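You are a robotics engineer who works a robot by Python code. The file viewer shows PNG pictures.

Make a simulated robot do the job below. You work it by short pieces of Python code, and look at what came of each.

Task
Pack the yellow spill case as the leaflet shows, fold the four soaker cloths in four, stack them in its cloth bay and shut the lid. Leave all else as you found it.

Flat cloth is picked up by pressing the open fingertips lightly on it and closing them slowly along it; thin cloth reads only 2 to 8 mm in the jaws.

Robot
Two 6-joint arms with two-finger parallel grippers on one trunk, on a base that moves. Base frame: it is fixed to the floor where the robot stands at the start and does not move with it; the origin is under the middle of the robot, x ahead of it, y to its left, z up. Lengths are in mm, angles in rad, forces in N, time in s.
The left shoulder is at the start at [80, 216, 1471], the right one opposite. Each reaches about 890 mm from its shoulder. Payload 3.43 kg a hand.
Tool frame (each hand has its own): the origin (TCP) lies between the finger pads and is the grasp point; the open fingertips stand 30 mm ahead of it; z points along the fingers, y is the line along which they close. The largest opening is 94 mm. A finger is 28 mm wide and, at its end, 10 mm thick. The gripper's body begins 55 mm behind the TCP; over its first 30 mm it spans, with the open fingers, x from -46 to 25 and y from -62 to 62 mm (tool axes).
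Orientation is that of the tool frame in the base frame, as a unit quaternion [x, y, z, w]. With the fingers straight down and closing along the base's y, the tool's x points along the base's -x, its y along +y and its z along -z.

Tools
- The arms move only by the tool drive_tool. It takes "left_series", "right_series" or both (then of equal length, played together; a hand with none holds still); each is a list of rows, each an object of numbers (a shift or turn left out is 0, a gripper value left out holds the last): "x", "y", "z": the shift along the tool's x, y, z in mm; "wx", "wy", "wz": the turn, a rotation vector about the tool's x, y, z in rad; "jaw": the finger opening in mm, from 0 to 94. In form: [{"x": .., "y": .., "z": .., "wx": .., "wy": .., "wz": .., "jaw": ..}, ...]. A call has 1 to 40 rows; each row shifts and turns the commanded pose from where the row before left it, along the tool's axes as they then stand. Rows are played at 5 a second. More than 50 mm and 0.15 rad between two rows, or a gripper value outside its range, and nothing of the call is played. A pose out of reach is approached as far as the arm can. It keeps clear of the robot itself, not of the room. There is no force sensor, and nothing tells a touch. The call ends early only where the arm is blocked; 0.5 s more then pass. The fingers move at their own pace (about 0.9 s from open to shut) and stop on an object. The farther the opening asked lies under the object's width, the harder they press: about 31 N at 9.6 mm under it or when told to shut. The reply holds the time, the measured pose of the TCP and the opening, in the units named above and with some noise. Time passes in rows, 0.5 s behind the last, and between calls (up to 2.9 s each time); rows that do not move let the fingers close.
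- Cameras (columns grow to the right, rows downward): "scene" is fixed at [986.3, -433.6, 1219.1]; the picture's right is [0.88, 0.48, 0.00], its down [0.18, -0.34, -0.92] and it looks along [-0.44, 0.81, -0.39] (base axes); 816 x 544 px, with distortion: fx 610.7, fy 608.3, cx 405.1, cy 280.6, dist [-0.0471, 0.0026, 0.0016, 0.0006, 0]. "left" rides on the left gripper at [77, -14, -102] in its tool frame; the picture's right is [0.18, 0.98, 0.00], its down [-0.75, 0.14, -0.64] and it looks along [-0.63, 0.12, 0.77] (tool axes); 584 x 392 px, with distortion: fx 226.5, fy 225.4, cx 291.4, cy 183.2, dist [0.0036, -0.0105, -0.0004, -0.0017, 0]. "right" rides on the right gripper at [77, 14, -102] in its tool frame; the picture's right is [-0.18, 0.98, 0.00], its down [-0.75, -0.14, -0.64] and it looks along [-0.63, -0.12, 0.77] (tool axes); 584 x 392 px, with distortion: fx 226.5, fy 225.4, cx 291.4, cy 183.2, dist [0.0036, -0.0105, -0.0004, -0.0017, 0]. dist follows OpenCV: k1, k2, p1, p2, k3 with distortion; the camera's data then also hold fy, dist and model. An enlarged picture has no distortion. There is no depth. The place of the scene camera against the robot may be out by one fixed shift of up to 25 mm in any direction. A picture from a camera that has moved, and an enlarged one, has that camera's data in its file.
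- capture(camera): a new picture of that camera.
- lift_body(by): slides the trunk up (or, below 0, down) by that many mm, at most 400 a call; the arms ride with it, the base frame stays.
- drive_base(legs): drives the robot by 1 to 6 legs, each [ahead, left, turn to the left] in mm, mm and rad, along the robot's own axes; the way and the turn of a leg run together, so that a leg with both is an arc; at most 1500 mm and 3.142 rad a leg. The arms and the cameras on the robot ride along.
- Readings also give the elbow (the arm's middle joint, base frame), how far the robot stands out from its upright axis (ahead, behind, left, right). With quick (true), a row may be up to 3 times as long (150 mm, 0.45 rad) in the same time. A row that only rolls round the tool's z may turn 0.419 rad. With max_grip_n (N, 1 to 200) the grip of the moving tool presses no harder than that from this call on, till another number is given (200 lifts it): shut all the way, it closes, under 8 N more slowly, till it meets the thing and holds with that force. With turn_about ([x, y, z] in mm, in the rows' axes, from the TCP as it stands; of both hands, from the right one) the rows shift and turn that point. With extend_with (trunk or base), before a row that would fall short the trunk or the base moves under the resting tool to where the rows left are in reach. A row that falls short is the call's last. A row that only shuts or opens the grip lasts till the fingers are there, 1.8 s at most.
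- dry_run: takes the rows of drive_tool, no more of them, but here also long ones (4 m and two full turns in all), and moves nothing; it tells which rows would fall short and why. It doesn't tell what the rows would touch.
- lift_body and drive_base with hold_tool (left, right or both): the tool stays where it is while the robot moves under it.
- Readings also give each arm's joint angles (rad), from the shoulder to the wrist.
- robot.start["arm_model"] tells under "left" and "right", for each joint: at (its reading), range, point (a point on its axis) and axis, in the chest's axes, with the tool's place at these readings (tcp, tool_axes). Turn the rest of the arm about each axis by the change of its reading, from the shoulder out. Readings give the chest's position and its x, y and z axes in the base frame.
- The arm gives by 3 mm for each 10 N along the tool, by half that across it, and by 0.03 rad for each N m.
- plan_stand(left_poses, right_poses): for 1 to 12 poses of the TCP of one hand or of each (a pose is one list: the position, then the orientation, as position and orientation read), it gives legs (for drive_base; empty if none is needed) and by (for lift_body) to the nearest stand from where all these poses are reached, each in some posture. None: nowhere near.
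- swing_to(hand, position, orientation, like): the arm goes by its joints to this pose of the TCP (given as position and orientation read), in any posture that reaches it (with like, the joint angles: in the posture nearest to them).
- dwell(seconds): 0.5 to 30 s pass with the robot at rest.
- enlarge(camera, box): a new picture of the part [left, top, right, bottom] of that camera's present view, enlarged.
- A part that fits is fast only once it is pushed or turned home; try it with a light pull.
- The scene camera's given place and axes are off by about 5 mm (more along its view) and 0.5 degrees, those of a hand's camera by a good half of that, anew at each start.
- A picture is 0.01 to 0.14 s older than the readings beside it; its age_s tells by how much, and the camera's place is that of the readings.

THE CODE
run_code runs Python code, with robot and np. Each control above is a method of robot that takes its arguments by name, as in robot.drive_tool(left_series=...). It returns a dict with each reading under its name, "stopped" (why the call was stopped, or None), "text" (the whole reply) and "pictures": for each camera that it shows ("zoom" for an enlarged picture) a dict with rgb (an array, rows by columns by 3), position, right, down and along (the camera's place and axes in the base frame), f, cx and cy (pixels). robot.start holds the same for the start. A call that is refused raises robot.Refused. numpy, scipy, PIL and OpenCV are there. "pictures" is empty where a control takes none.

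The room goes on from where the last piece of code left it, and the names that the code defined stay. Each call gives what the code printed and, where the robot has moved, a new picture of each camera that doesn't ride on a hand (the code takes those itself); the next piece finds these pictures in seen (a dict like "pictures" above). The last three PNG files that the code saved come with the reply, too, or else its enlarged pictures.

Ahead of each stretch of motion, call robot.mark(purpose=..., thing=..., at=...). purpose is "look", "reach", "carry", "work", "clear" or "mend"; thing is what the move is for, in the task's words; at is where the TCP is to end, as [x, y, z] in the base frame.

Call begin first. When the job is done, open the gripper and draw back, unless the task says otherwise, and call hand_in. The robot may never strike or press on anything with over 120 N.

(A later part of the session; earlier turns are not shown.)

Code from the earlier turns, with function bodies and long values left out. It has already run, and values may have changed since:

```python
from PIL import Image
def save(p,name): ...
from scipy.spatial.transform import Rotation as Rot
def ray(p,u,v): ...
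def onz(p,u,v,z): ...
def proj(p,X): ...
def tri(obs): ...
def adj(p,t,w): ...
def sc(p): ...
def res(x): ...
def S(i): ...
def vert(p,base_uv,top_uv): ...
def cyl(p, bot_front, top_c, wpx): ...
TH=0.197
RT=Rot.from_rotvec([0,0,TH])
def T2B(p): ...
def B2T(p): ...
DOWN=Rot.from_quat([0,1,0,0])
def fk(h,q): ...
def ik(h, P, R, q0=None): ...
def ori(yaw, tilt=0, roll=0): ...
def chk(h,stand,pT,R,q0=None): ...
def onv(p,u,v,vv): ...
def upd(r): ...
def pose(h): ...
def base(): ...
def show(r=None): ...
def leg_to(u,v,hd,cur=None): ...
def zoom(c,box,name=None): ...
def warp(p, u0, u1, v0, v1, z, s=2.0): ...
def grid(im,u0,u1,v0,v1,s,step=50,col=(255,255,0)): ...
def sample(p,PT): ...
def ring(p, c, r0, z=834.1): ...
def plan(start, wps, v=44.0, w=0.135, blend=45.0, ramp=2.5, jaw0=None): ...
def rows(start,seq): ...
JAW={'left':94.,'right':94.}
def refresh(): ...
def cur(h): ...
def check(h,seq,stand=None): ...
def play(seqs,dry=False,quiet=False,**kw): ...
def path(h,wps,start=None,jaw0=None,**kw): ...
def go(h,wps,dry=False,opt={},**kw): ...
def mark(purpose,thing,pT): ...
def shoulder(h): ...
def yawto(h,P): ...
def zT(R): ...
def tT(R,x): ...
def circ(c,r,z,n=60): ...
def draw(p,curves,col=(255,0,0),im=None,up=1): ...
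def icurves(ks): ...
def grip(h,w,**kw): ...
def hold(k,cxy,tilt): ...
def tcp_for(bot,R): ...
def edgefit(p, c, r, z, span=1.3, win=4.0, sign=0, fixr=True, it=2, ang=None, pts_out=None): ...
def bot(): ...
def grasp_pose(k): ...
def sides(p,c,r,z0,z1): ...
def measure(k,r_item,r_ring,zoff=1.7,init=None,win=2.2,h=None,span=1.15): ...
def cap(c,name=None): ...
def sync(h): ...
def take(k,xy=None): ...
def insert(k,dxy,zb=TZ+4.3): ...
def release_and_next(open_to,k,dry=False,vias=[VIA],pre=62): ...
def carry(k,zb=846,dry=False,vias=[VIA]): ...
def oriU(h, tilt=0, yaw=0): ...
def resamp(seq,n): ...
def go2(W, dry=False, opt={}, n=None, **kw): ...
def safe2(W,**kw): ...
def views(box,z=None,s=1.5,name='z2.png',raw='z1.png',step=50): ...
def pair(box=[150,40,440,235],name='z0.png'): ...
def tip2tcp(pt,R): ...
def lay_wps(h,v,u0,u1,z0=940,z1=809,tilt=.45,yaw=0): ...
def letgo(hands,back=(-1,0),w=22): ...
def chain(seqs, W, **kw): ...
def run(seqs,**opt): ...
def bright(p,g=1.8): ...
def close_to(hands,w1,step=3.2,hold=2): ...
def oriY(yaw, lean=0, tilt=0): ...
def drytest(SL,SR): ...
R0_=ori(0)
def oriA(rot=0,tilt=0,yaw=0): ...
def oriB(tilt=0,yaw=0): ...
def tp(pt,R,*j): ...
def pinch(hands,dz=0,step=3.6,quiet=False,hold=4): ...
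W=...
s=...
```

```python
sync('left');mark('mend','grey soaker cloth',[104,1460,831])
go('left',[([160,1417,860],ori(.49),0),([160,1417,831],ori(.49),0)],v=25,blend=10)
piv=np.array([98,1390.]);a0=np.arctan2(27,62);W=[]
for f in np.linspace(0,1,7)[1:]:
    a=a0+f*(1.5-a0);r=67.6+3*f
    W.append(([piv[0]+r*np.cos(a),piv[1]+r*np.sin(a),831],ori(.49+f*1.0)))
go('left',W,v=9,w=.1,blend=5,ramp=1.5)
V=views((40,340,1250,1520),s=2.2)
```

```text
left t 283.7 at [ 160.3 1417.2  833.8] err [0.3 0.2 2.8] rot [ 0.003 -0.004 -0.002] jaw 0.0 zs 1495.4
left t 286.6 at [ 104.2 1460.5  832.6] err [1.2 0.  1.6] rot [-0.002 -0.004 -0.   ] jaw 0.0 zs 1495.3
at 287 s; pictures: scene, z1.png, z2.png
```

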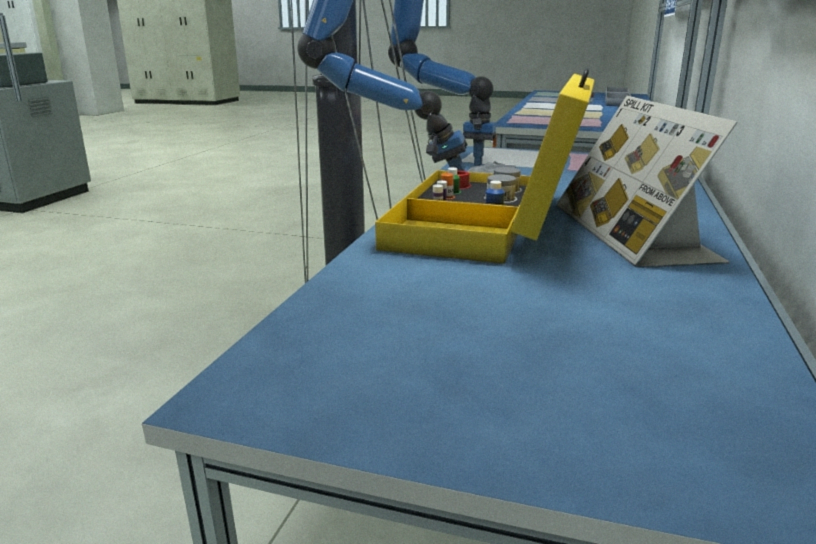

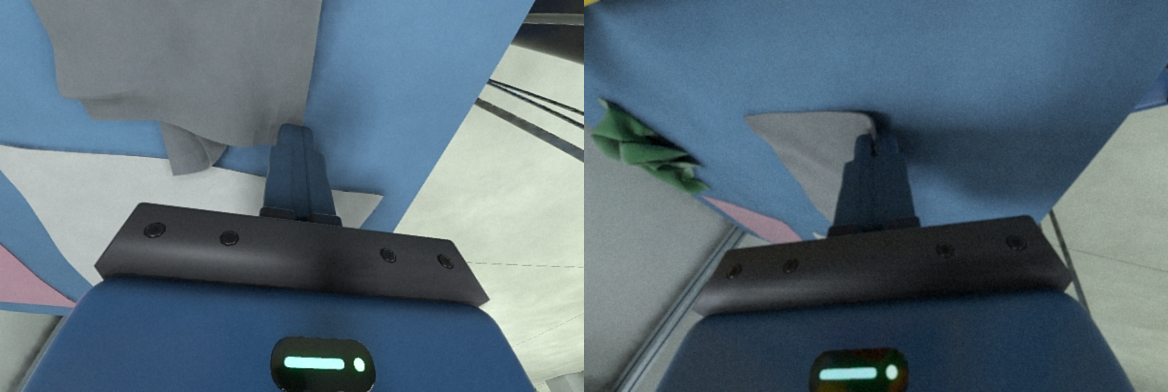

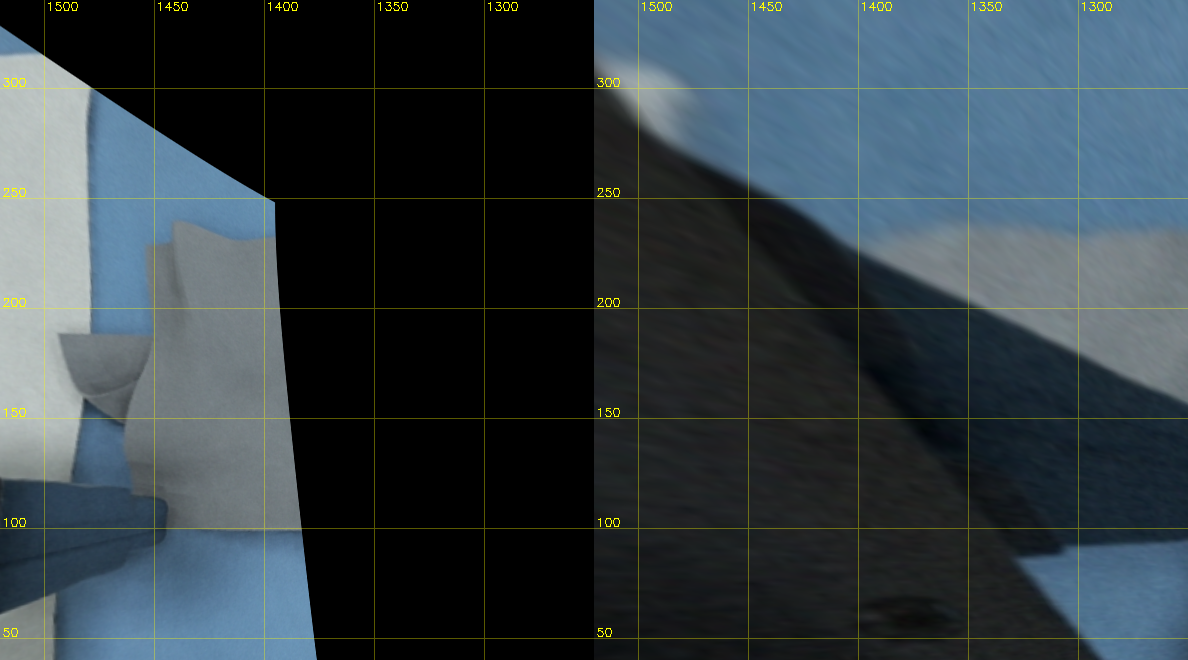

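```python
mark('mend','grey soaker cloth',[185,1480,900])
go('left',[([104,1460,865],ori(1.45),0),([150,1465,905],ori(0.1),0)],v=30,blend=15)
V=views((40,340,1250,1520),s=2.2)
Image.fromarray(bright(zoom('left',[170,10,380,160]),1.5)).save('z0.png')
```

```text
left t 289.7 at [ 149.5 1465.   905.2] err [-0.5 -0.   0.2] rot [ 0.004 -0.002  0.   ] jaw 0.0 zs 1495.3
at 290 s; pictures: scene, z1.png, z2.png, z0.png
```

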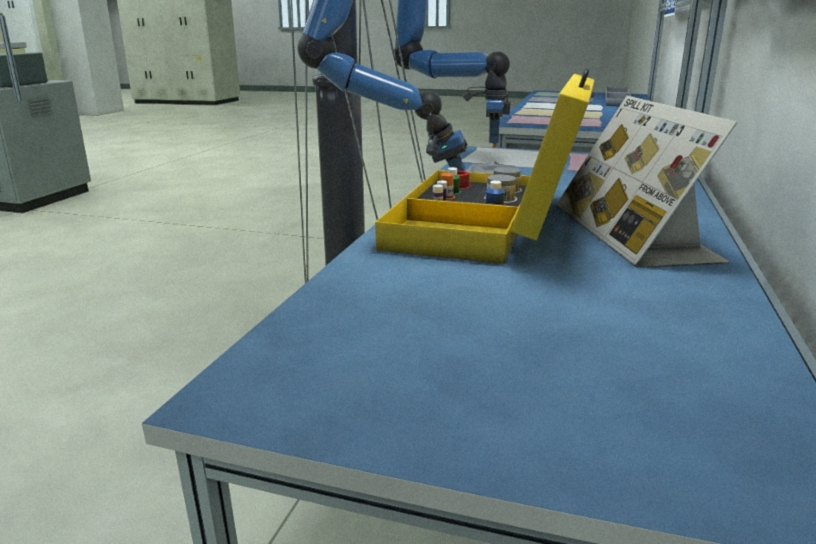

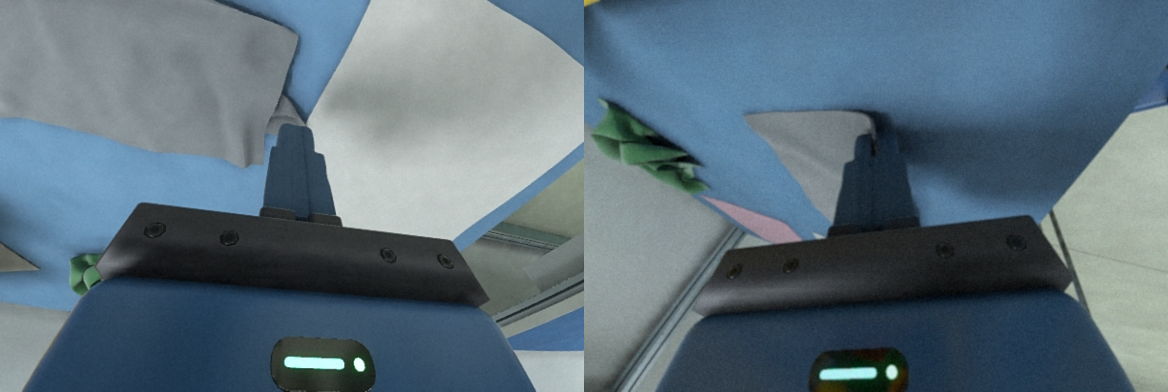

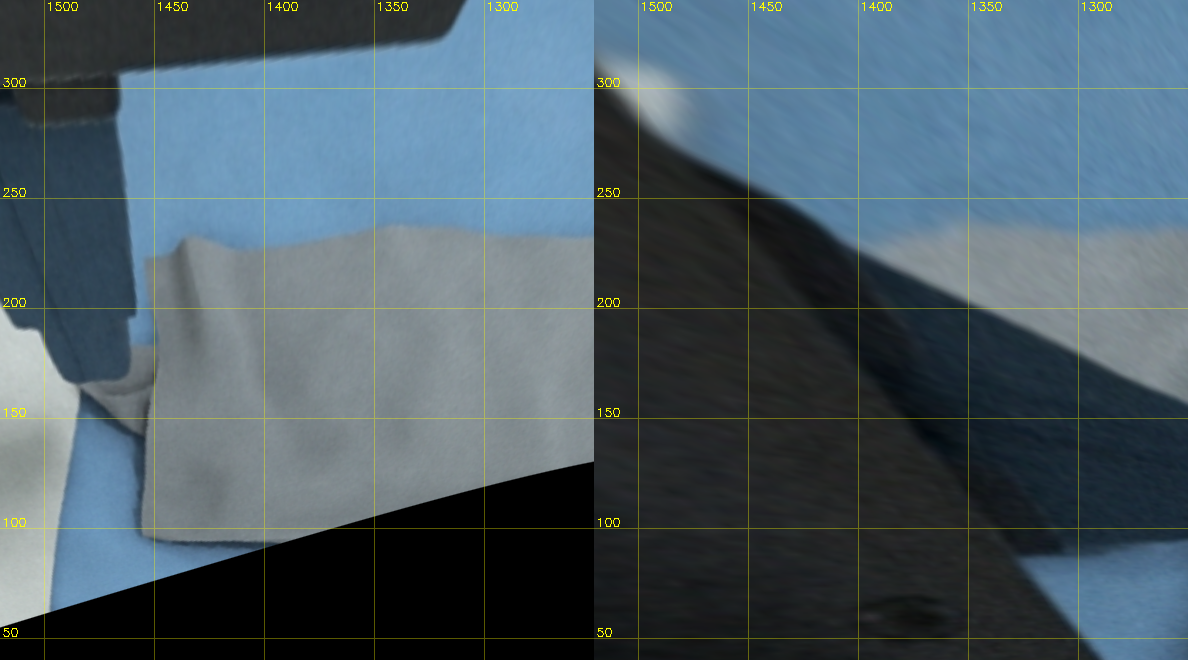

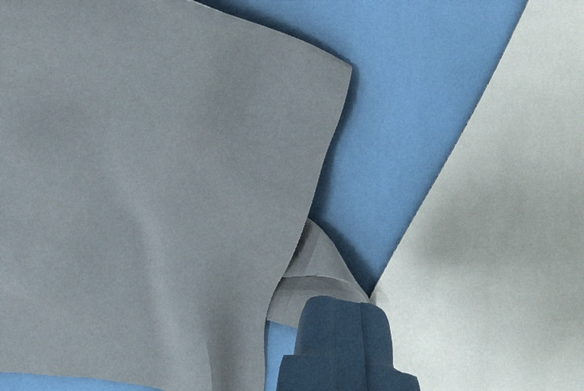

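```python
sync('left');mark('mend','grey soaker cloth',[230,1463,830])
Rq=ori(-np.pi/2)
go('left',[([178,1466,865],Rq,0),([178,1466,830.3],Rq,0)],v=25,blend=10)
go('left',[([205,1466,830.3],Rq),([232,1464,830.3],Rq)],v=8,ramp=1.5)
V=views((40,340,1250,1520),s=2.2)
```

```text
left t 293.5 at [ 178.5 1466.2  832.1] err [0.5 0.2 1.8] rot [ 0.     0.003 -0.   ] jaw 0.0 zs 1495.4
left t 295.6 at [ 232.1 1463.7  832.1] err [ 0.1 -0.3  1.8] rot [ 0.001  0.006 -0.   ] jaw 0.0 zs 1495.3
at 296 s; pictures: scene, z1.png, z2.png
```

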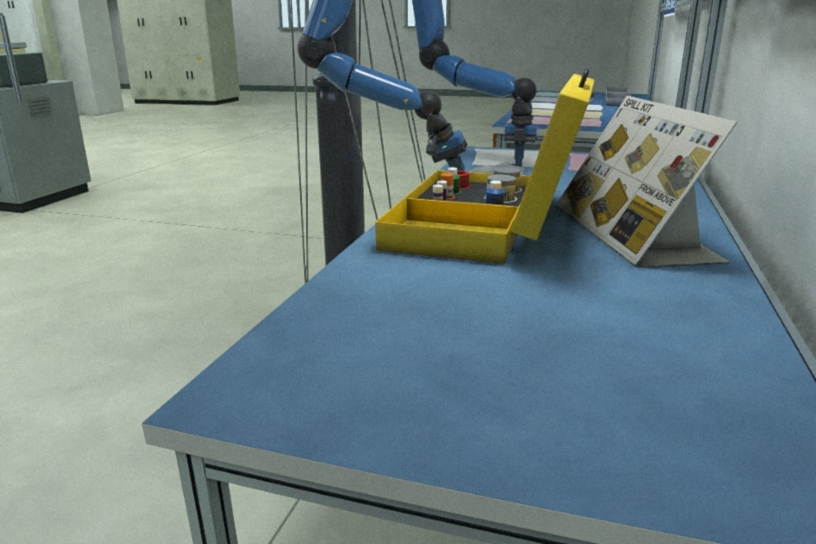

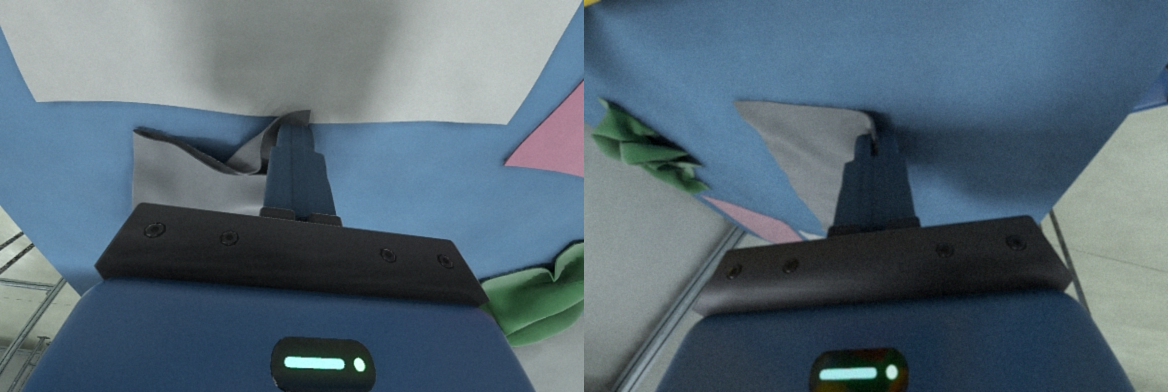

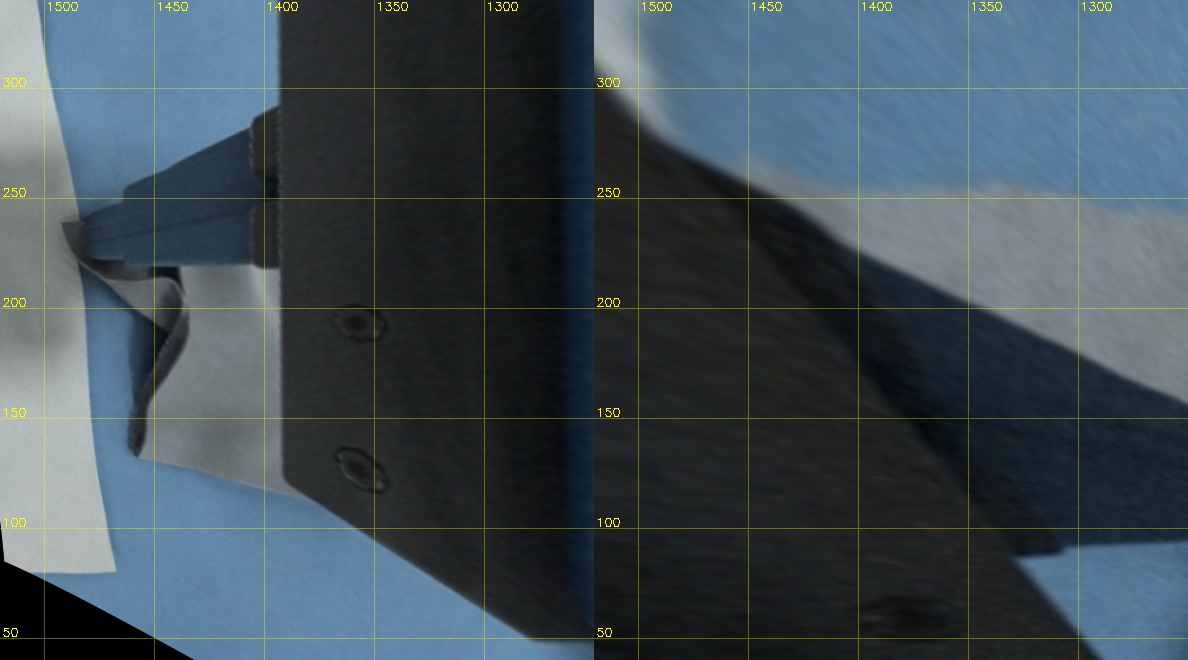

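```python
mark('mend','grey soaker cloth',[235,1225,915])
s={'right':[tp([112,1204,814],oriB(tilt=.42),24),tp([111,1204,816],oriB(tilt=.40),24),tp([108,1204,818],oriB(tilt=.36),24),tp([100,1204,826],oriB(tilt=.28),24),tp([96,1204,845],oriB(tilt=.2),24)],
   'left':[([232,1464,z],Rq,0) for z in(836,846,860,875,888)]}
run(chain(s,{'right':[([130,1210,915],oriY(1.2,0.05,0.05),30),([225,1225,925],ori(0),36)],'left':[([232,1450,915],ori(-1.2),20),([225,1425,925],ori(0),36)]},ramp=1.5))
V=views((100,420,1130,1600),s=1.6)
```

```text
right 19 ([0.0, 0.33, 230.01, 1131.2], [-0.33, -0.01, 0.0, 1.69, 0.0, -1.68, 0.33])
left 18 ([0.0, 0.33, 233.16, 1132.84], [-0.34, -0.0, 0.0, 1.68, 0.0, -1.68, 0.34])
right t 299.7 at [ 225.2 1225.1  924.6] err [ 0.2  0.1 -0.4] rot [-0.    -0.004 -0.003] jaw 35.2 zs 1495.3
left t 299.7 at [ 225.5 1425.3  924.3] err [ 0.5  0.3 -0.7] rot [ 0.002  0.002 -0.003] jaw 35.2 zs 1495.3
at 300 s; pictures: scene, z1.png, z2.png
```

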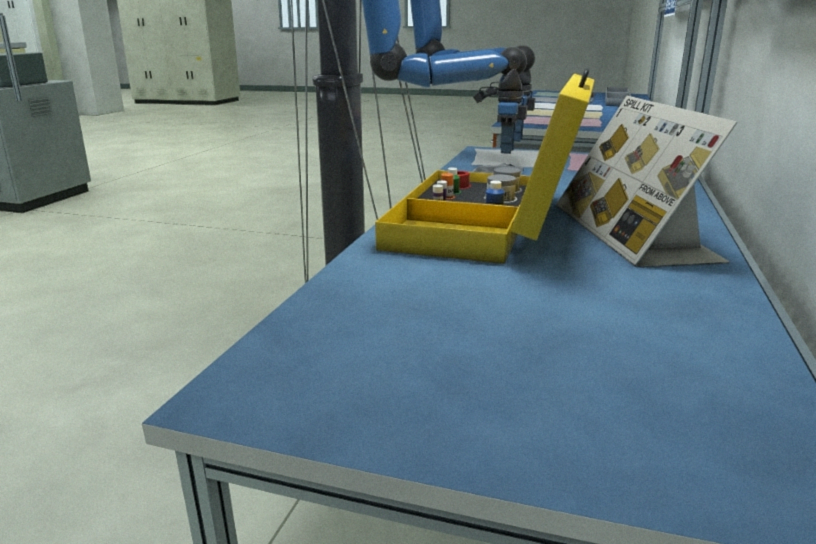

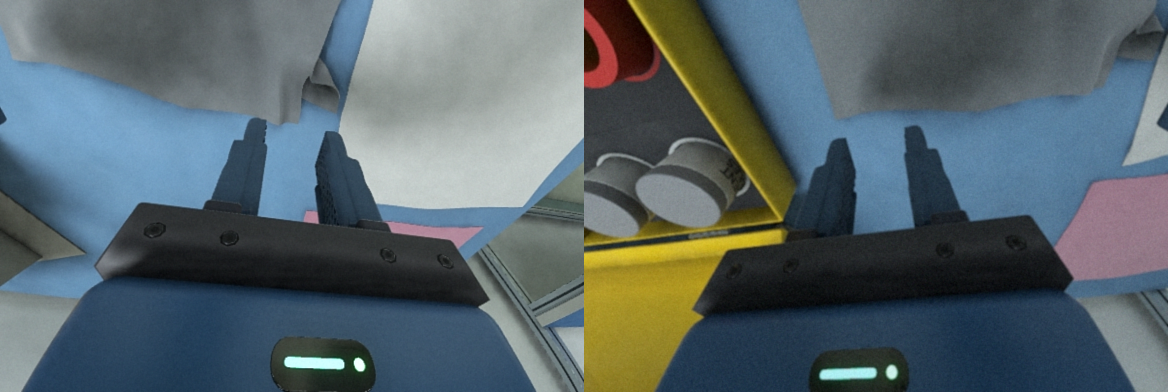

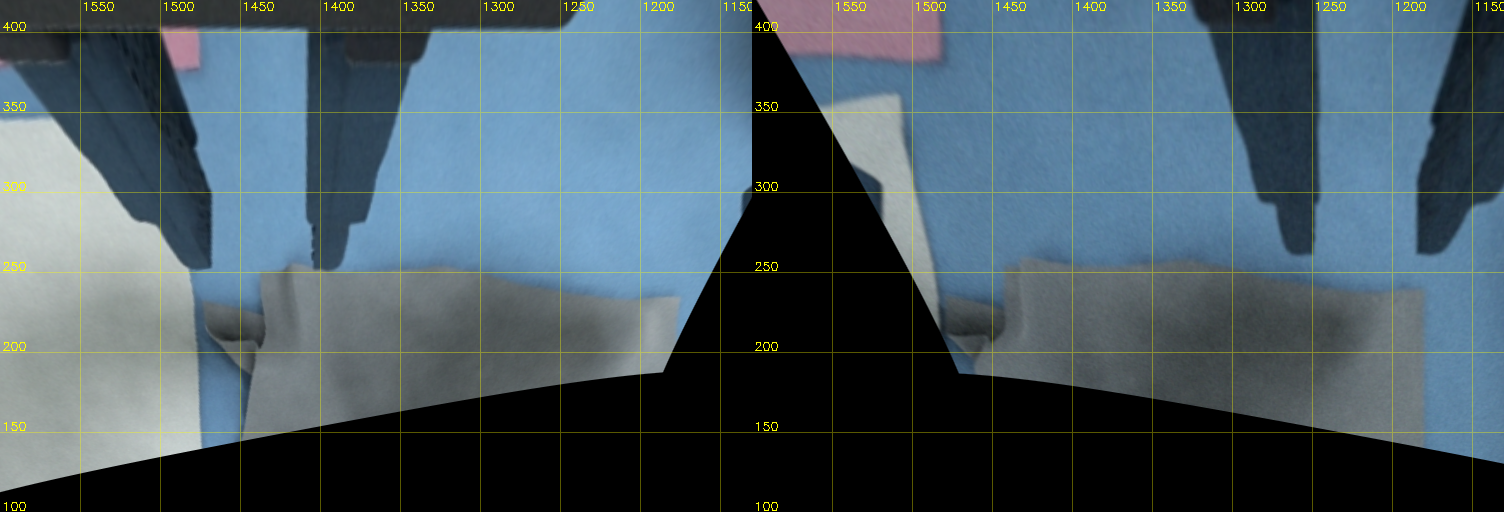

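```python
Image.fromarray(bright(zoom('left',[245,35,365,135]),1.6)).save('z0.png')
Image.fromarray(bright(zoom('right',[490,0,584,100]),2.2)).save('z1.png')
save(zoom('scene',[470,140,540,185]),'z2.png')
```

```text
at 300 s; pictures: z0.png, z1.png, z2.png
```

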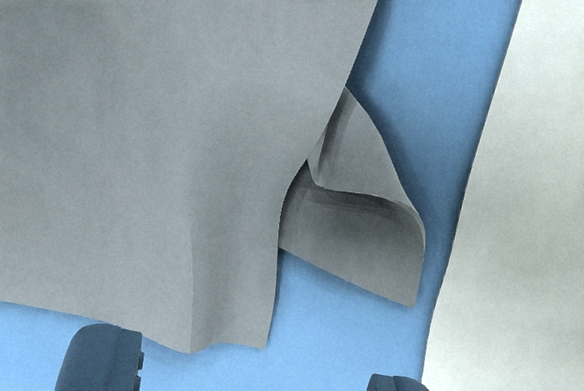

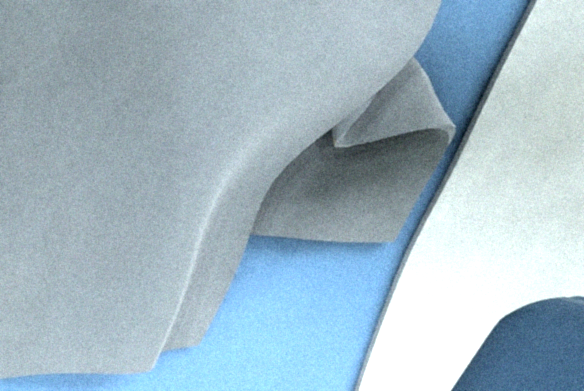

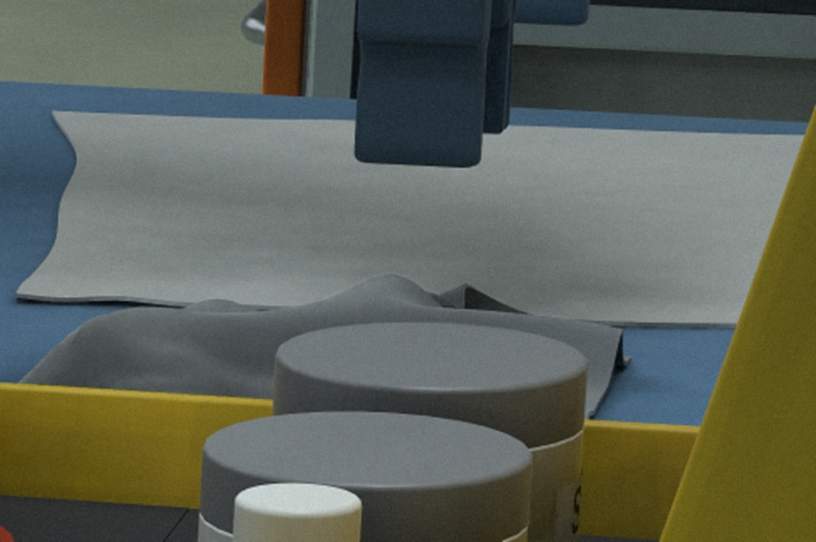

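```python
for h in('left','right'): sync(h)
mark('mend','grey soaker cloth',[224,1206,830])
safe2({'left':[([243,1411,865],R0_,36),([243,1411,830],R0_,36)],'right':[([224,1207,865],R0_,36),([224,1207,830.3],R0_,36)]},v=22,blend=10)
pinch(['left','right'])
pair()
```

```text
left 7 ([0.0, 0.34, 233.3, 1133.15], [-0.36, 0.1, 0.0, 1.25, 0.0, -1.36, 0.36])
right 7 ([0.0, 0.35, 233.16, 1132.5], [-0.28, 0.01, 0.0, 1.36, 0.0, -1.37, 0.28])
left t 301.5 at [ 242.6 1410.   831.9] err [-0.4 -1.   1.9] rot [ 0.002 -0.    -0.003] jaw 35.2 zs 1495.5
right t 301.5 at [ 223.5 1207.1  832.3] err [-0.5  0.1  2. ] rot [ 0.002 -0.    -0.001] jaw 35.2 zs 1495.5
left t 307.8 at [ 242.6 1409.2  831.8] err [-0.4 -1.8  1.8] rot [-0.008  0.001  0.003] jaw 2.4 zs 1495.3
right t 307.8 at [ 224.  1209.2  832.3] err [0.  2.2 2. ] rot [0.012 0.003 0.003] jaw 2.4 zs 1495.3
at 308 s; pictures: scene, z0.png
```

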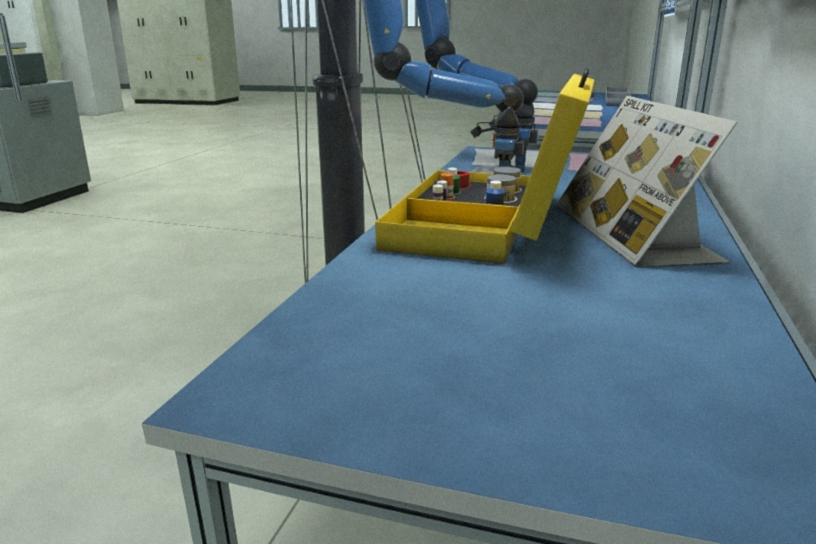

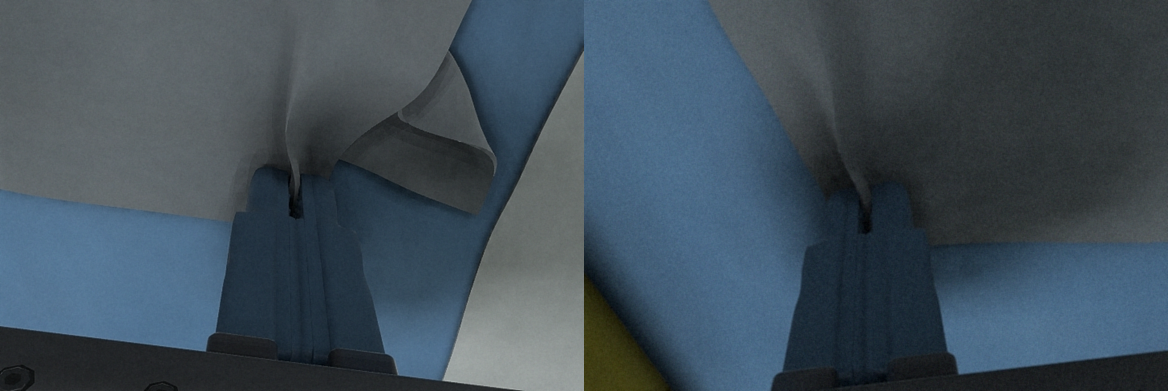

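```python
mark('mend','grey soaker cloth',[125,1212,1108])
W={}
for h,sg in(('left',1),('right',-1)):
    W[h]=[tp([232,1309+sg*100,880],ori(0,.2)),tp([205,1310+sg*99.5,1000],ori(0,.38)),tp([140,1312+sg*99.5,1082],ori(0,.43))]
safe2(W,v=32,blend=50)
V=[cap('left'),cap('right')];Image.fromarray(np.hstack([p['rgb'] for p in V])).save('z0.png')
save(zoom('scene',[400,60,570,190]),'z1.png')
```

```text
left 13 ([0.0, 0.05, 229.56, 1131.28], [-0.71, -0.32, 0.0, 2.51, -0.29, -1.85, 0.58])
right 13 ([0.0, 0.01, 229.89, 1131.21], [-0.58, -0.38, 0.0, 2.56, -0.24, -1.81, 0.49])
left t 310.8 at [ 127.2 1411.5 1109.8] err [-0.3 -0.   0.5] rot [-0.007  0.002 -0.004] jaw 2.4 zs 1495.3
right t 310.8 at [ 127.4 1212.7 1110.2] err [-0.1  0.2  0.9] rot [ 0.006 -0.     0.001] jaw 2.4 zs 1495.3
at 312 s; pictures: scene, z0.png, z1.png
```

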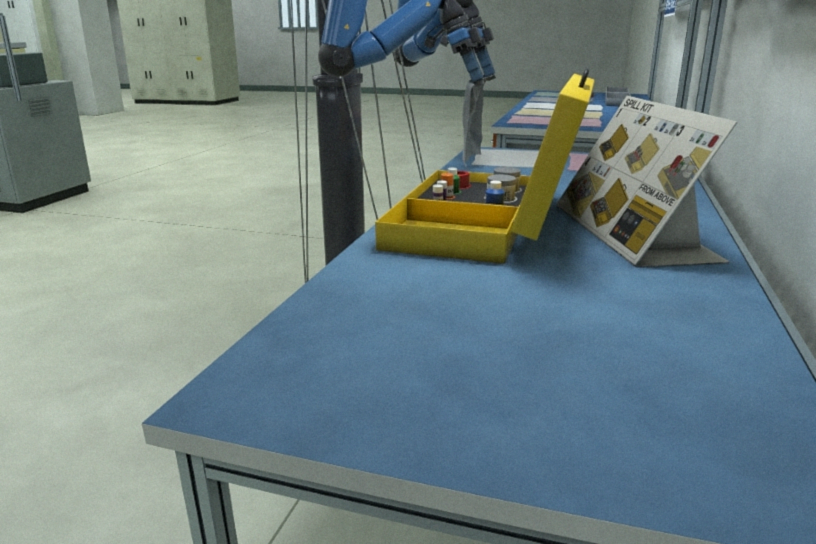

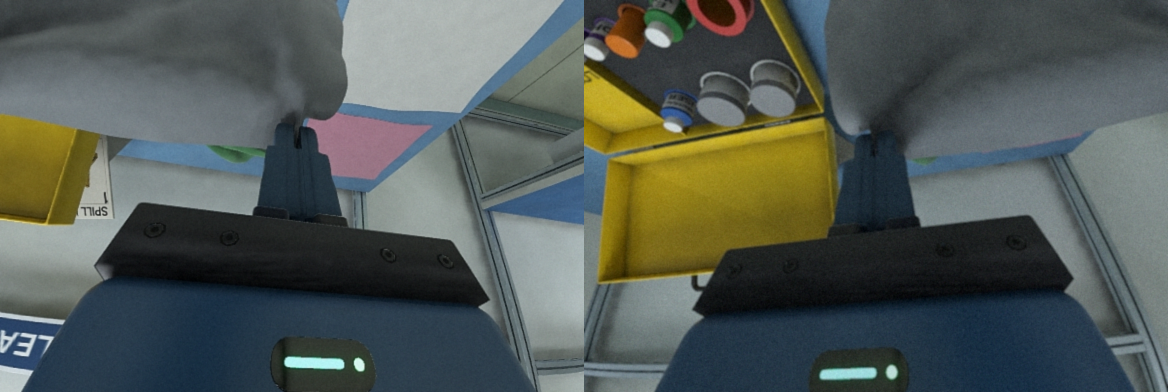

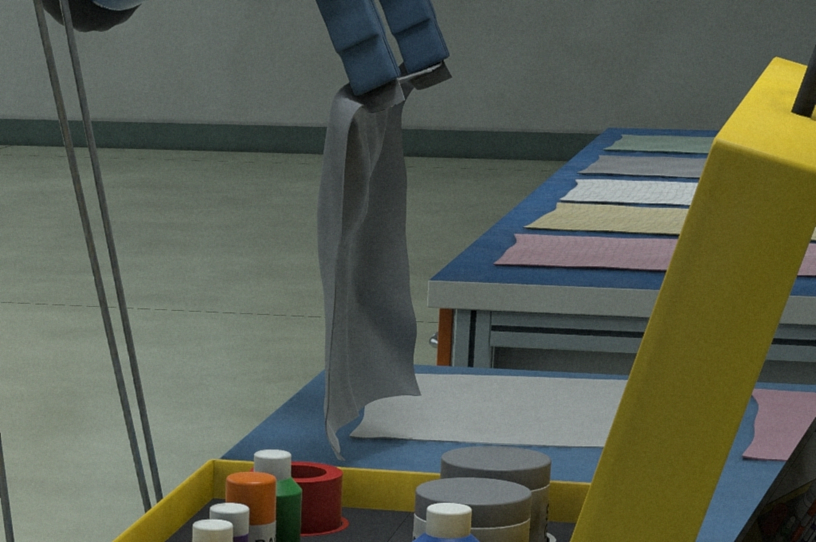

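```python
mark('mend','grey soaker cloth',[410,1212,838])
W={}
for h,sg in(('left',1),('right',-1)):
    v=1312+sg*99.5
    W[h]=[tp([138,v,1049],ori(0,.42)),tp([186,v,1036],ori(0,.38)),tp([295,v,930],ori(0,.27)),tp([404,v,817],ori(0,.2)),tp([416,v,808],ori(0,.2))]
safe2(W,v=22,blend=16)
s={}
for h,sg in(('left',1),('right',-1)):
    v=1312+sg*99.5;R=ori(0,.2)
    s[h]=[tp([416,v,803.6],R,0)]+[tp([416,v+sg*(w-2)/2,803.6],R,w) for w in(8,14,20,26,32,38)]+[tp([416,v+sg*18,803.8],R,38),tp([416,v+sg*18,804],R,38),tp([414,v+sg*18,824],R,38)]
mark('reach','grey soaker cloth',[285,1205,930])
run(chain(s,{'left':[([385,1425,905],ori(-.3,.1),40),([288,1415,930],oriU('left'),42)],'right':[([385,1200,905],ori(.3,.1),40),([288,1208,930],oriU('right'),42)]},ramp=1.5))
V=views((100,480,1120,1500),s=1.6)
```

```text
left 21 ([0.0, 0.06, 229.63, 1131.26], [-0.27, 0.57, 0.0, 0.54, -0.07, -0.92, 0.3])
right 21 ([0.0, 0.02, 229.98, 1131.23], [-0.21, 0.52, 0.0, 0.63, -0.05, -0.96, 0.23])
left t 317.8 at [ 410.1 1410.7  838.2] err [ 0.1 -0.8  0.8] rot [-0.    -0.001  0.004] jaw 2.4 zs 1495.3
right t 317.8 at [ 409.5 1212.8  837. ] err [-0.5  0.3 -0.4] rot [ 0.001  0.001 -0.002] jaw 2.4 zs 1495.3
left 24 ([0.0, 0.35, 253.78, 1144.76], [-0.31, 0.17, 0.0, 1.48, 0.0, -1.66, -1.26])
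right 24 ([0.0, 0.34, 256.28, 1142.3], [-0.24, 0.15, 0.0, 1.52, 0.0, -1.66, -1.33])
left t 323.1 at [ 287.9 1414.8  929.9] err [-0.1 -0.2 -0.1] rot [-0.003  0.     0.003] jaw 41.2 zs 1495.3
right t 323.1 at [ 287.4 1208.   929.6] err [-0.6  0.  -0.4] rot [0.003 0.003 0.003] jaw 41.6 zs 1495.3
at 323 s; pictures: scene, z1.png, z2.png
```

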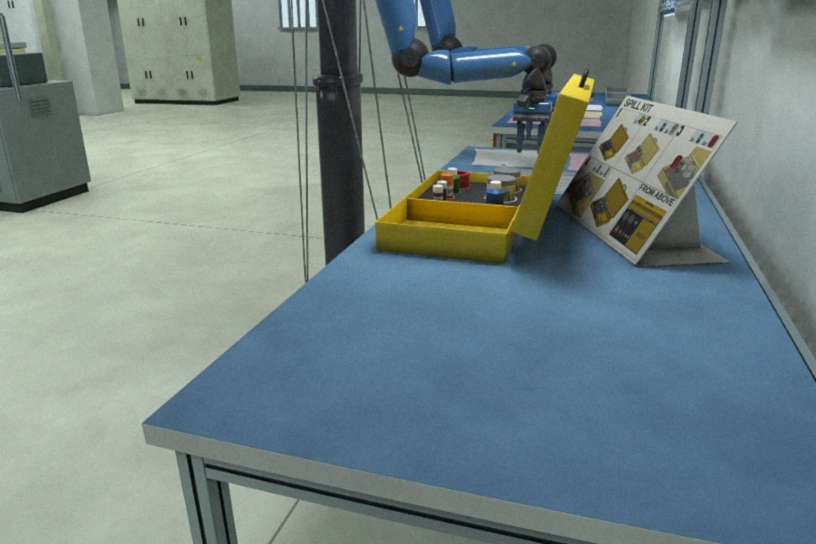

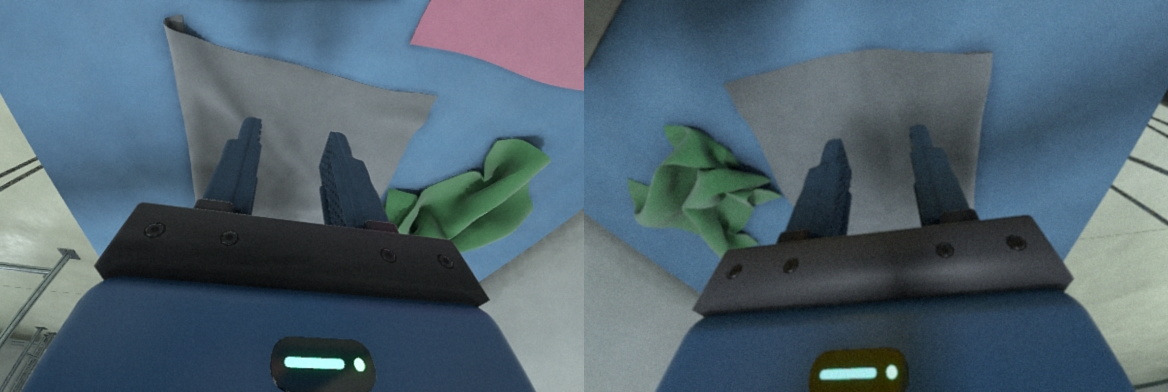

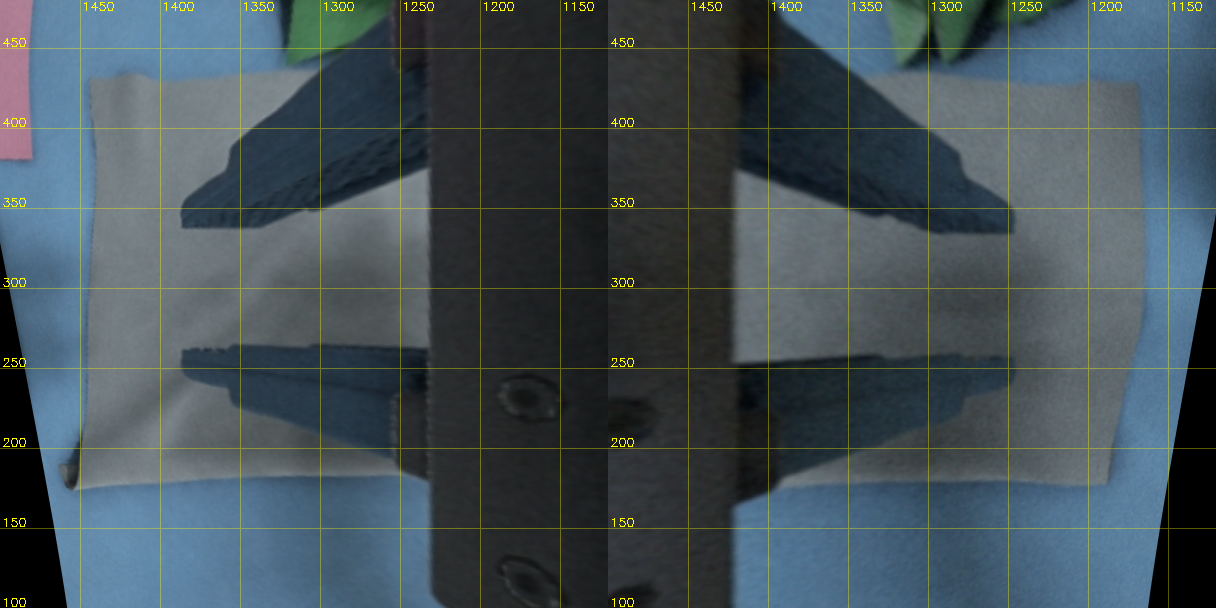

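```python
for h in('left','right'): sync(h)
mark('reach','grey soaker cloth',[289.5,1197,830])
safe2({'left':[([290,1414,855],oriU('left'),42),([290,1414,829.7],oriU('left'),42)],'right':[([289,1197,855],oriU('right'),42),([289,1197,829.7],oriU('right'),42)]},v=28,blend=8)
mark('work','grey soaker cloth',[250,1200,985])
pinch(['left','right'])
safe2({'left':[([286,1415,890],oriU('left')),([250,1420,985],oriU('left'))],'right':[([285,1196,890],oriU('right')),([250,1199,985],oriU('right'))]},v=30,blend=40)
pair([100,0,484,258])
save(zoom('scene',[460,90,570,190]),'z1.png')
```

```text
left 6 ([0.0, 0.37, 253.69, 1144.69], [-0.31, 0.24, 0.0, 1.07, 0.0, -1.31, -1.26])
right 6 ([0.0, 0.36, 256.23, 1142.13], [-0.21, 0.2, 0.0, 1.13, 0.0, -1.33, -1.36])
left t 324.6 at [ 290.3 1414.5  831.8] err [0.3 0.5 2.1] rot [ 0.     0.    -0.004] jaw 41.2 zs 1495.6
right t 324.6 at [ 288.7 1196.7  831.5] err [-0.3 -0.3  1.8] rot [ 0.002  0.001 -0.   ] jaw 41.6 zs 1495.6
left t 350.9 at [ 290.1 1414.3  831.8] err [0.1 0.3 2.1] rot [ 0.003 -0.    -0.007] jaw 2.4 zs 1495.3
right t 350.9 at [ 289.3 1196.7  831.4] err [ 0.3 -0.3  1.7] rot [-0.003  0.    -0.003] jaw 2.4 zs 1495.3
left 8 ([0.0, 0.15, 240.63, 1137.24], [-0.33, 0.08, 0.0, 1.77, 0.0, -1.85, -1.24])
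right 8 ([0.0, 0.15, 242.9, 1135.45], [-0.24, 0.05, 0.0, 1.81, 0.0, -1.86, -1.33])
left t 353.0 at [ 249.8 1420.8  985.5] err [-0.2  0.8  0.5] rot [ 0.     0.003 -0.007] jaw 2.4 zs 1495.3
right t 353.0 at [ 249.8 1199.3  985. ] err [-0.2  0.3 -0. ] rot [-0.001  0.002 -0.002] jaw 2.4 zs 1495.3
at 354 s; pictures: scene, z0.png, z1.png
```

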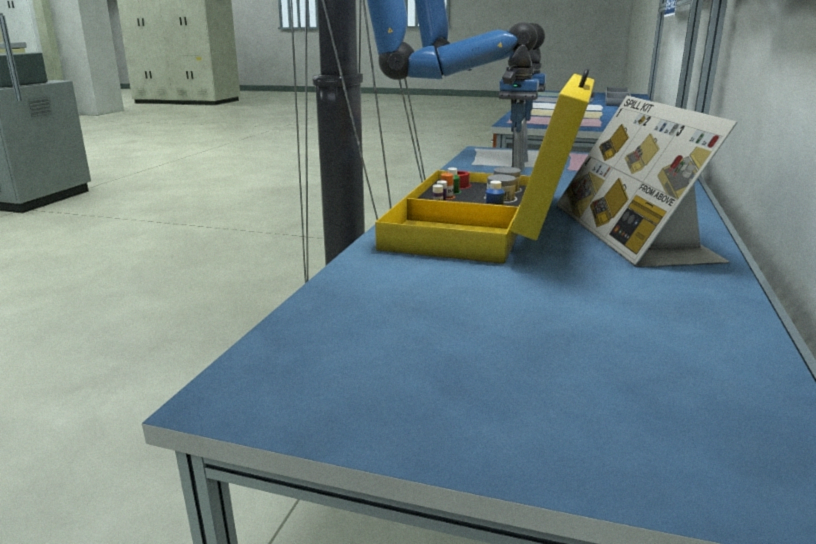

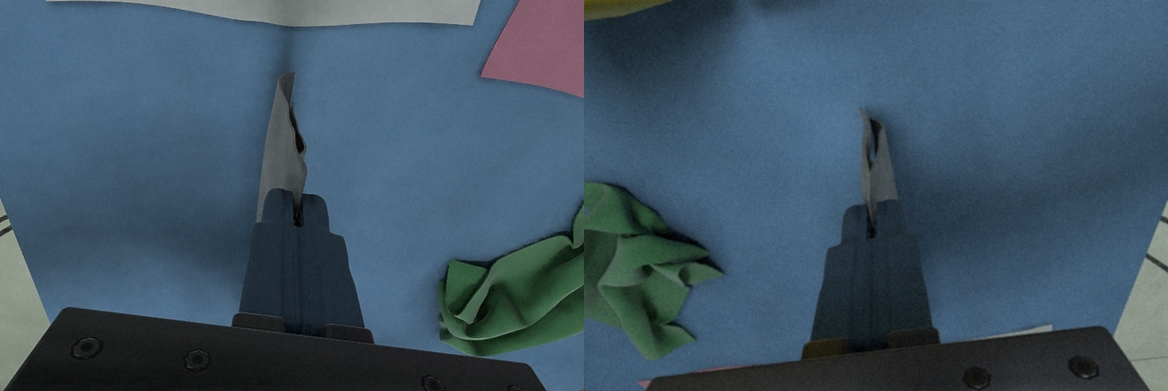

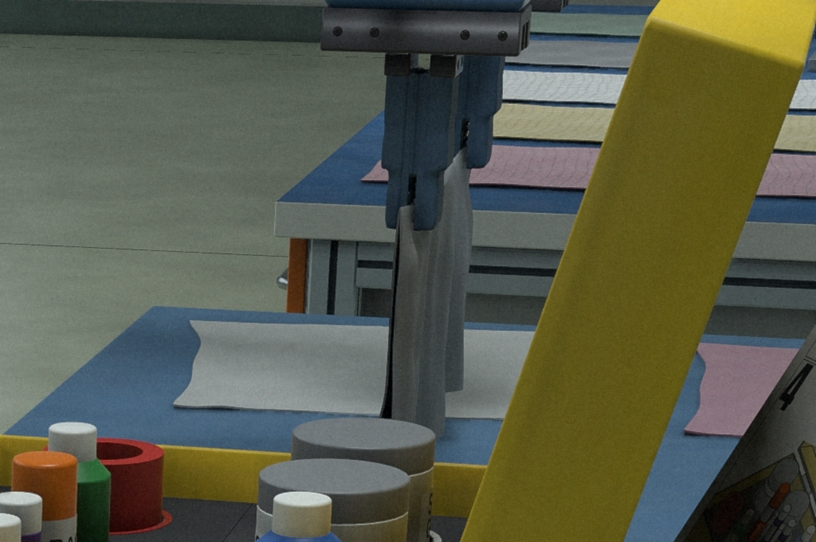

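```python
Image.fromarray(np.hstack([bright(zoom('left',[250,30,340,130]),2.2),bright(zoom('right',[245,50,335,150]),2.4)])).save('z0.png')
```

```text
at 355 s; pictures: z0.png
```

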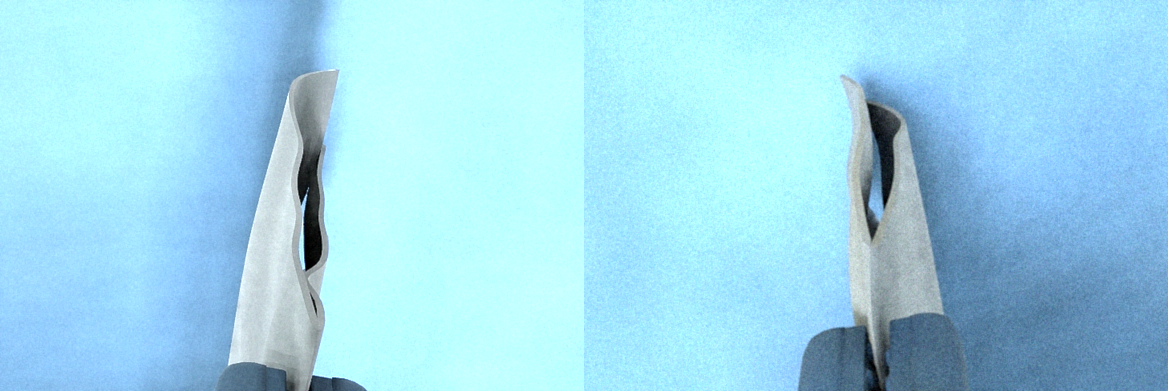

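```python
def frame(yaw=0,tilt=0): return Rot.from_rotvec([0,0,TH+yaw])*Rot.from_rotvec([0,-tilt,0])
def rigid(F0,wps,**kw):
    # both hands ride on a frame (centre of the fingertips, rotation)
    c0,R0=F0;seq=plan((np.array(c0,float),R0),[(np.array(c,float),R) for c,R in wps],**kw);out={}
    for h in('left','right'):
        p,R=cur(h);rel=R0.inv().apply(RT.apply(p-np.array(c0)));Rr=R0.inv()*R
        out[h]=[(c+RT.inv().apply(Q.apply(rel)),Q*Rr,JAW[h]) for c,Q,_ in seq]
    return out
def tips(h): p,R=cur(h);return p+30*zT(R)
def mid(): return (tips('left')+tips('right'))/2
Y=-np.pi/2
s=rigid((mid(),frame()),[([225,1275,952],frame(Y*.6)),([200,1225,935],frame(Y)),([200,1250,912],frame(Y,.05)),([200,1305,866],frame(Y,.2)),([200,1366,813],frame(Y,.42)),([200,1384,809],frame(Y,.42))],v=22,w=.13,blend=20)
mark('work','grey soaker cloth',s['right'][-1][0])
run(s)
pair([100,0,484,258])
```

```text
left 24 ([25.48, 0.0, 240.83, 1137.43], [-0.2, 0.24, 0.0, 1.07, 0.39, -1.24, -3.0])
right 24 ([0.0, 0.14, 174.58, 1131.23], [-1.08, 0.25, 0.0, 1.02, -0.2, -1.64, 1.1])
left hand would fall short: row 22, 23 (row 22: joint 6 at its end (1 is at the shoulder); short by 17.0 mm and 0.035 rad; another posture of the arm reaches the last pose; with extend_with the robot looks for a place from which the rows are in reach)
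right hand would fall short: row 20, 21, 22, 23, 24 (row 20: the arm would meet the other arm; short by 15.0 mm and 0.035 rad; no clear posture reaches the last pose from here; it does with the base 0.0 mm ahead and 100.0 to the left; it does with the tool turned by [0.157, 0.209, -0.07] rad about the base axes; with extend_with the robot looks for a place from which the rows are in reach)
Traceback (most recent call last):
  File "code87", line 15, in <module>
    run(s)
    ~~~^^^
  File "code49", line 16, in run
    if not d['text'].startswith('every'): print(d['text']);raise RuntimeError('not in reach')
                                                           ^^^^^^^^^^^^^^^^^^^^^^^^^^^^^^^^^^
RuntimeError: not in reach
at 355 s; pictures: scene
```

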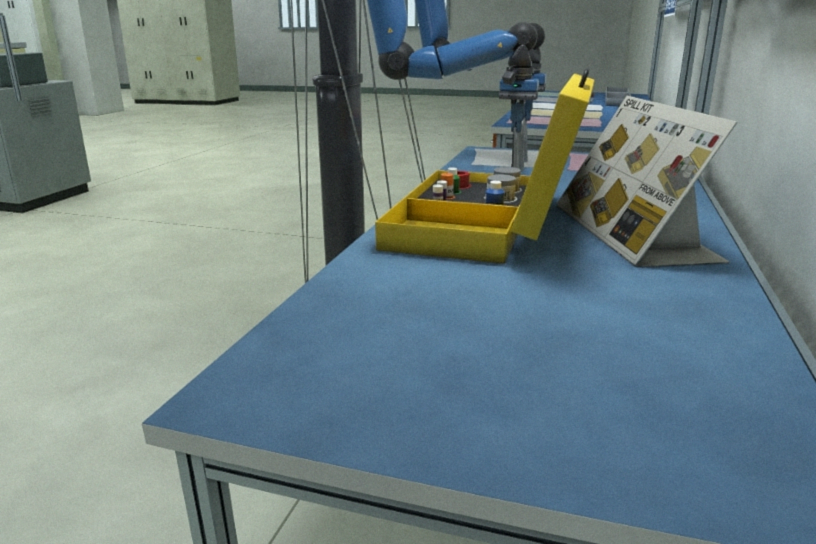

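```python
def lay_frames(c_end,Y,L=160,z0=935,z1=809,tilt=.42):
    d=np.array([-np.cos(Y),-np.sin(Y)]);c=np.array(c_end,float)
    return [(np.r_[c-d*L,z0],frame(Y)),(np.r_[c-d*(L-25),z0-23],frame(Y,.05)),(np.r_[c-d*(L*.5),z1+57],frame(Y,tilt*.48)),(np.r_[c-d*18,z1+4],frame(Y,tilt)),(np.r_[c,z1],frame(Y,tilt))]
Y=-1.0
s=rigid((mid(),frame()),[([262,1270,953],frame(Y*.6))]+lay_frames((190,1362),Y),v=22,w=.13,blend=20)
mark('work','grey soaker cloth',s['right'][-1][0])
run(s)
pair([100,0,484,258])
```

```text
left 20 ([0.0, 0.16, 241.15, 1133.79], [-0.12, 0.02, 0.0, 1.32, 0.36, -1.09, -2.58])
right 20 ([0.0, 0.14, 223.06, 1131.16], [-1.05, -0.07, 0.0, 1.41, -0.37, -1.55, 0.53])
left t 359.3 at [ 276.  1432.2  836.7] err [-0.4  0.2  0.3] rot [-0.001 -0.001 -0.005] jaw 2.4 zs 1495.3
right t 359.3 at [  91.2 1311.1  836.5] err [ 0.8 -1.5  0.1] rot [-0.004  0.001 -0.003] jaw 2.4 zs 1495.3
at 359 s; pictures: scene, z0.png
```

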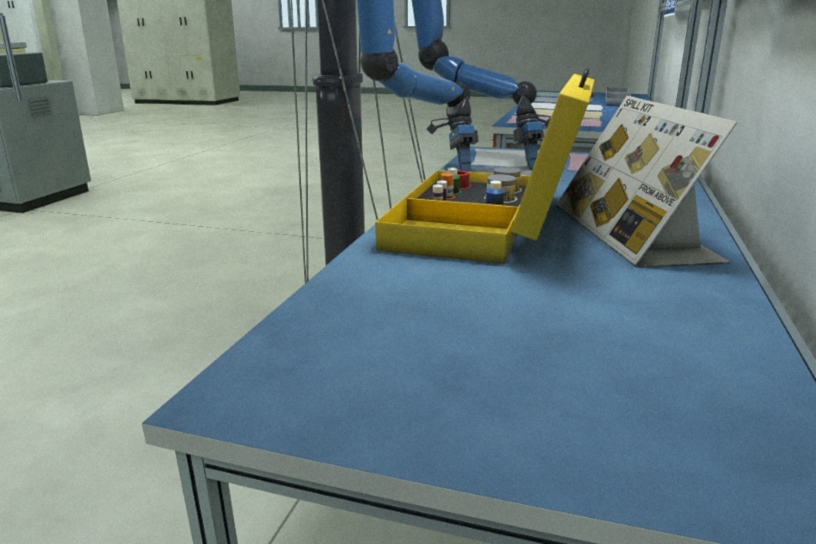

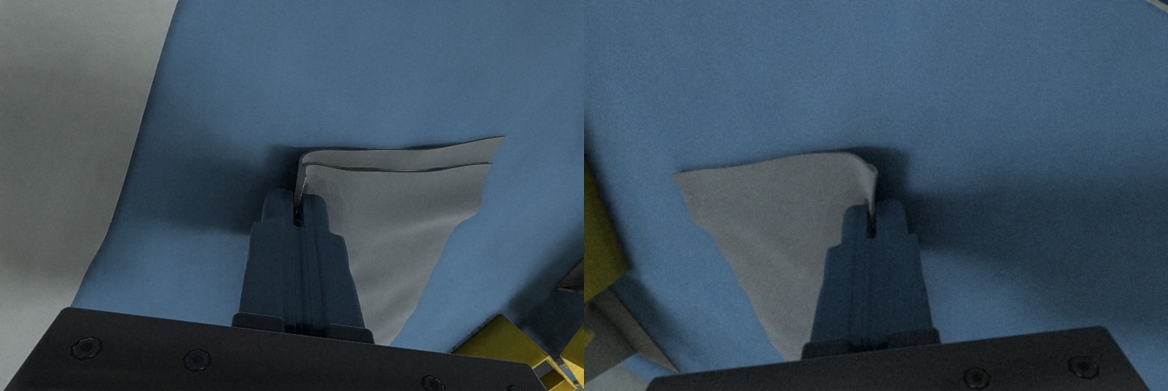

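```python
LEAN2=.13
def ori2(h,yaw,tilt=0,lean=None):
    return frame(yaw,tilt)*Rot.from_rotvec([0,0,-np.pi/2 if h=='left' else np.pi/2])*Rot.from_rotvec([0,-(LEAN2 if lean is None else lean),0])*DOWN
def letgo2(hands,Y,tilt=.42,w=24,sgn=1):
    d=np.array([-np.cos(Y),-np.sin(Y),0])*sgn;s={}
    for h in hands:
        p,R=cur(h);t=tips(h);loc=frame(Y,tilt).inv()*R
        s[h]=[tp(t+d*a+[0,0,b],frame(Y,tilt*f)*loc,w) for a,b,f in((0,2,1),(1,4,.97),(4,6,.9),(14,10,.75),(24,20,.55),(28,42,.35))]
    return s
Y2=Y+np.pi/2
mark('reach','grey soaker cloth',[250,1268,915])
s=letgo2(['left','right'],Y)
run(chain(s,{'left':[tp([240,1440,895],ori2('left',-.3),36),tp([186,1369,895],ori2('left',Y2),42)],'right':[tp([130,1265,895],ori2('right',-.4),36),tp([252,1266,895],ori2('right',Y2),42)]},ramp=1.5))
V=views((30,420,1130,1500),s=1.7)
```

```text
left 20 ([0.0, 0.35, 229.68, 1131.26], [-0.49, -0.11, 0.0, 1.79, 0.06, -1.56, -0.51])
right 20 ([0.0, 0.33, 223.15, 1131.16], [-0.33, 0.12, 0.0, 1.53, 0.13, -1.68, -1.8])
left t 364.0 at [ 184.4 1372.8  924.5] err [ 0.5  0.5 -0.2] rot [-0.004  0.002 -0.004] jaw 41.2 zs 1495.3
right t 364.0 at [ 256.1 1261.   924.9] err [ 2.  -1.8  0.2] rot [ 0.001  0.003 -0.002] jaw 44.4 zs 1495.3
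at 364 s; pictures: scene, z1.png, z2.png
```

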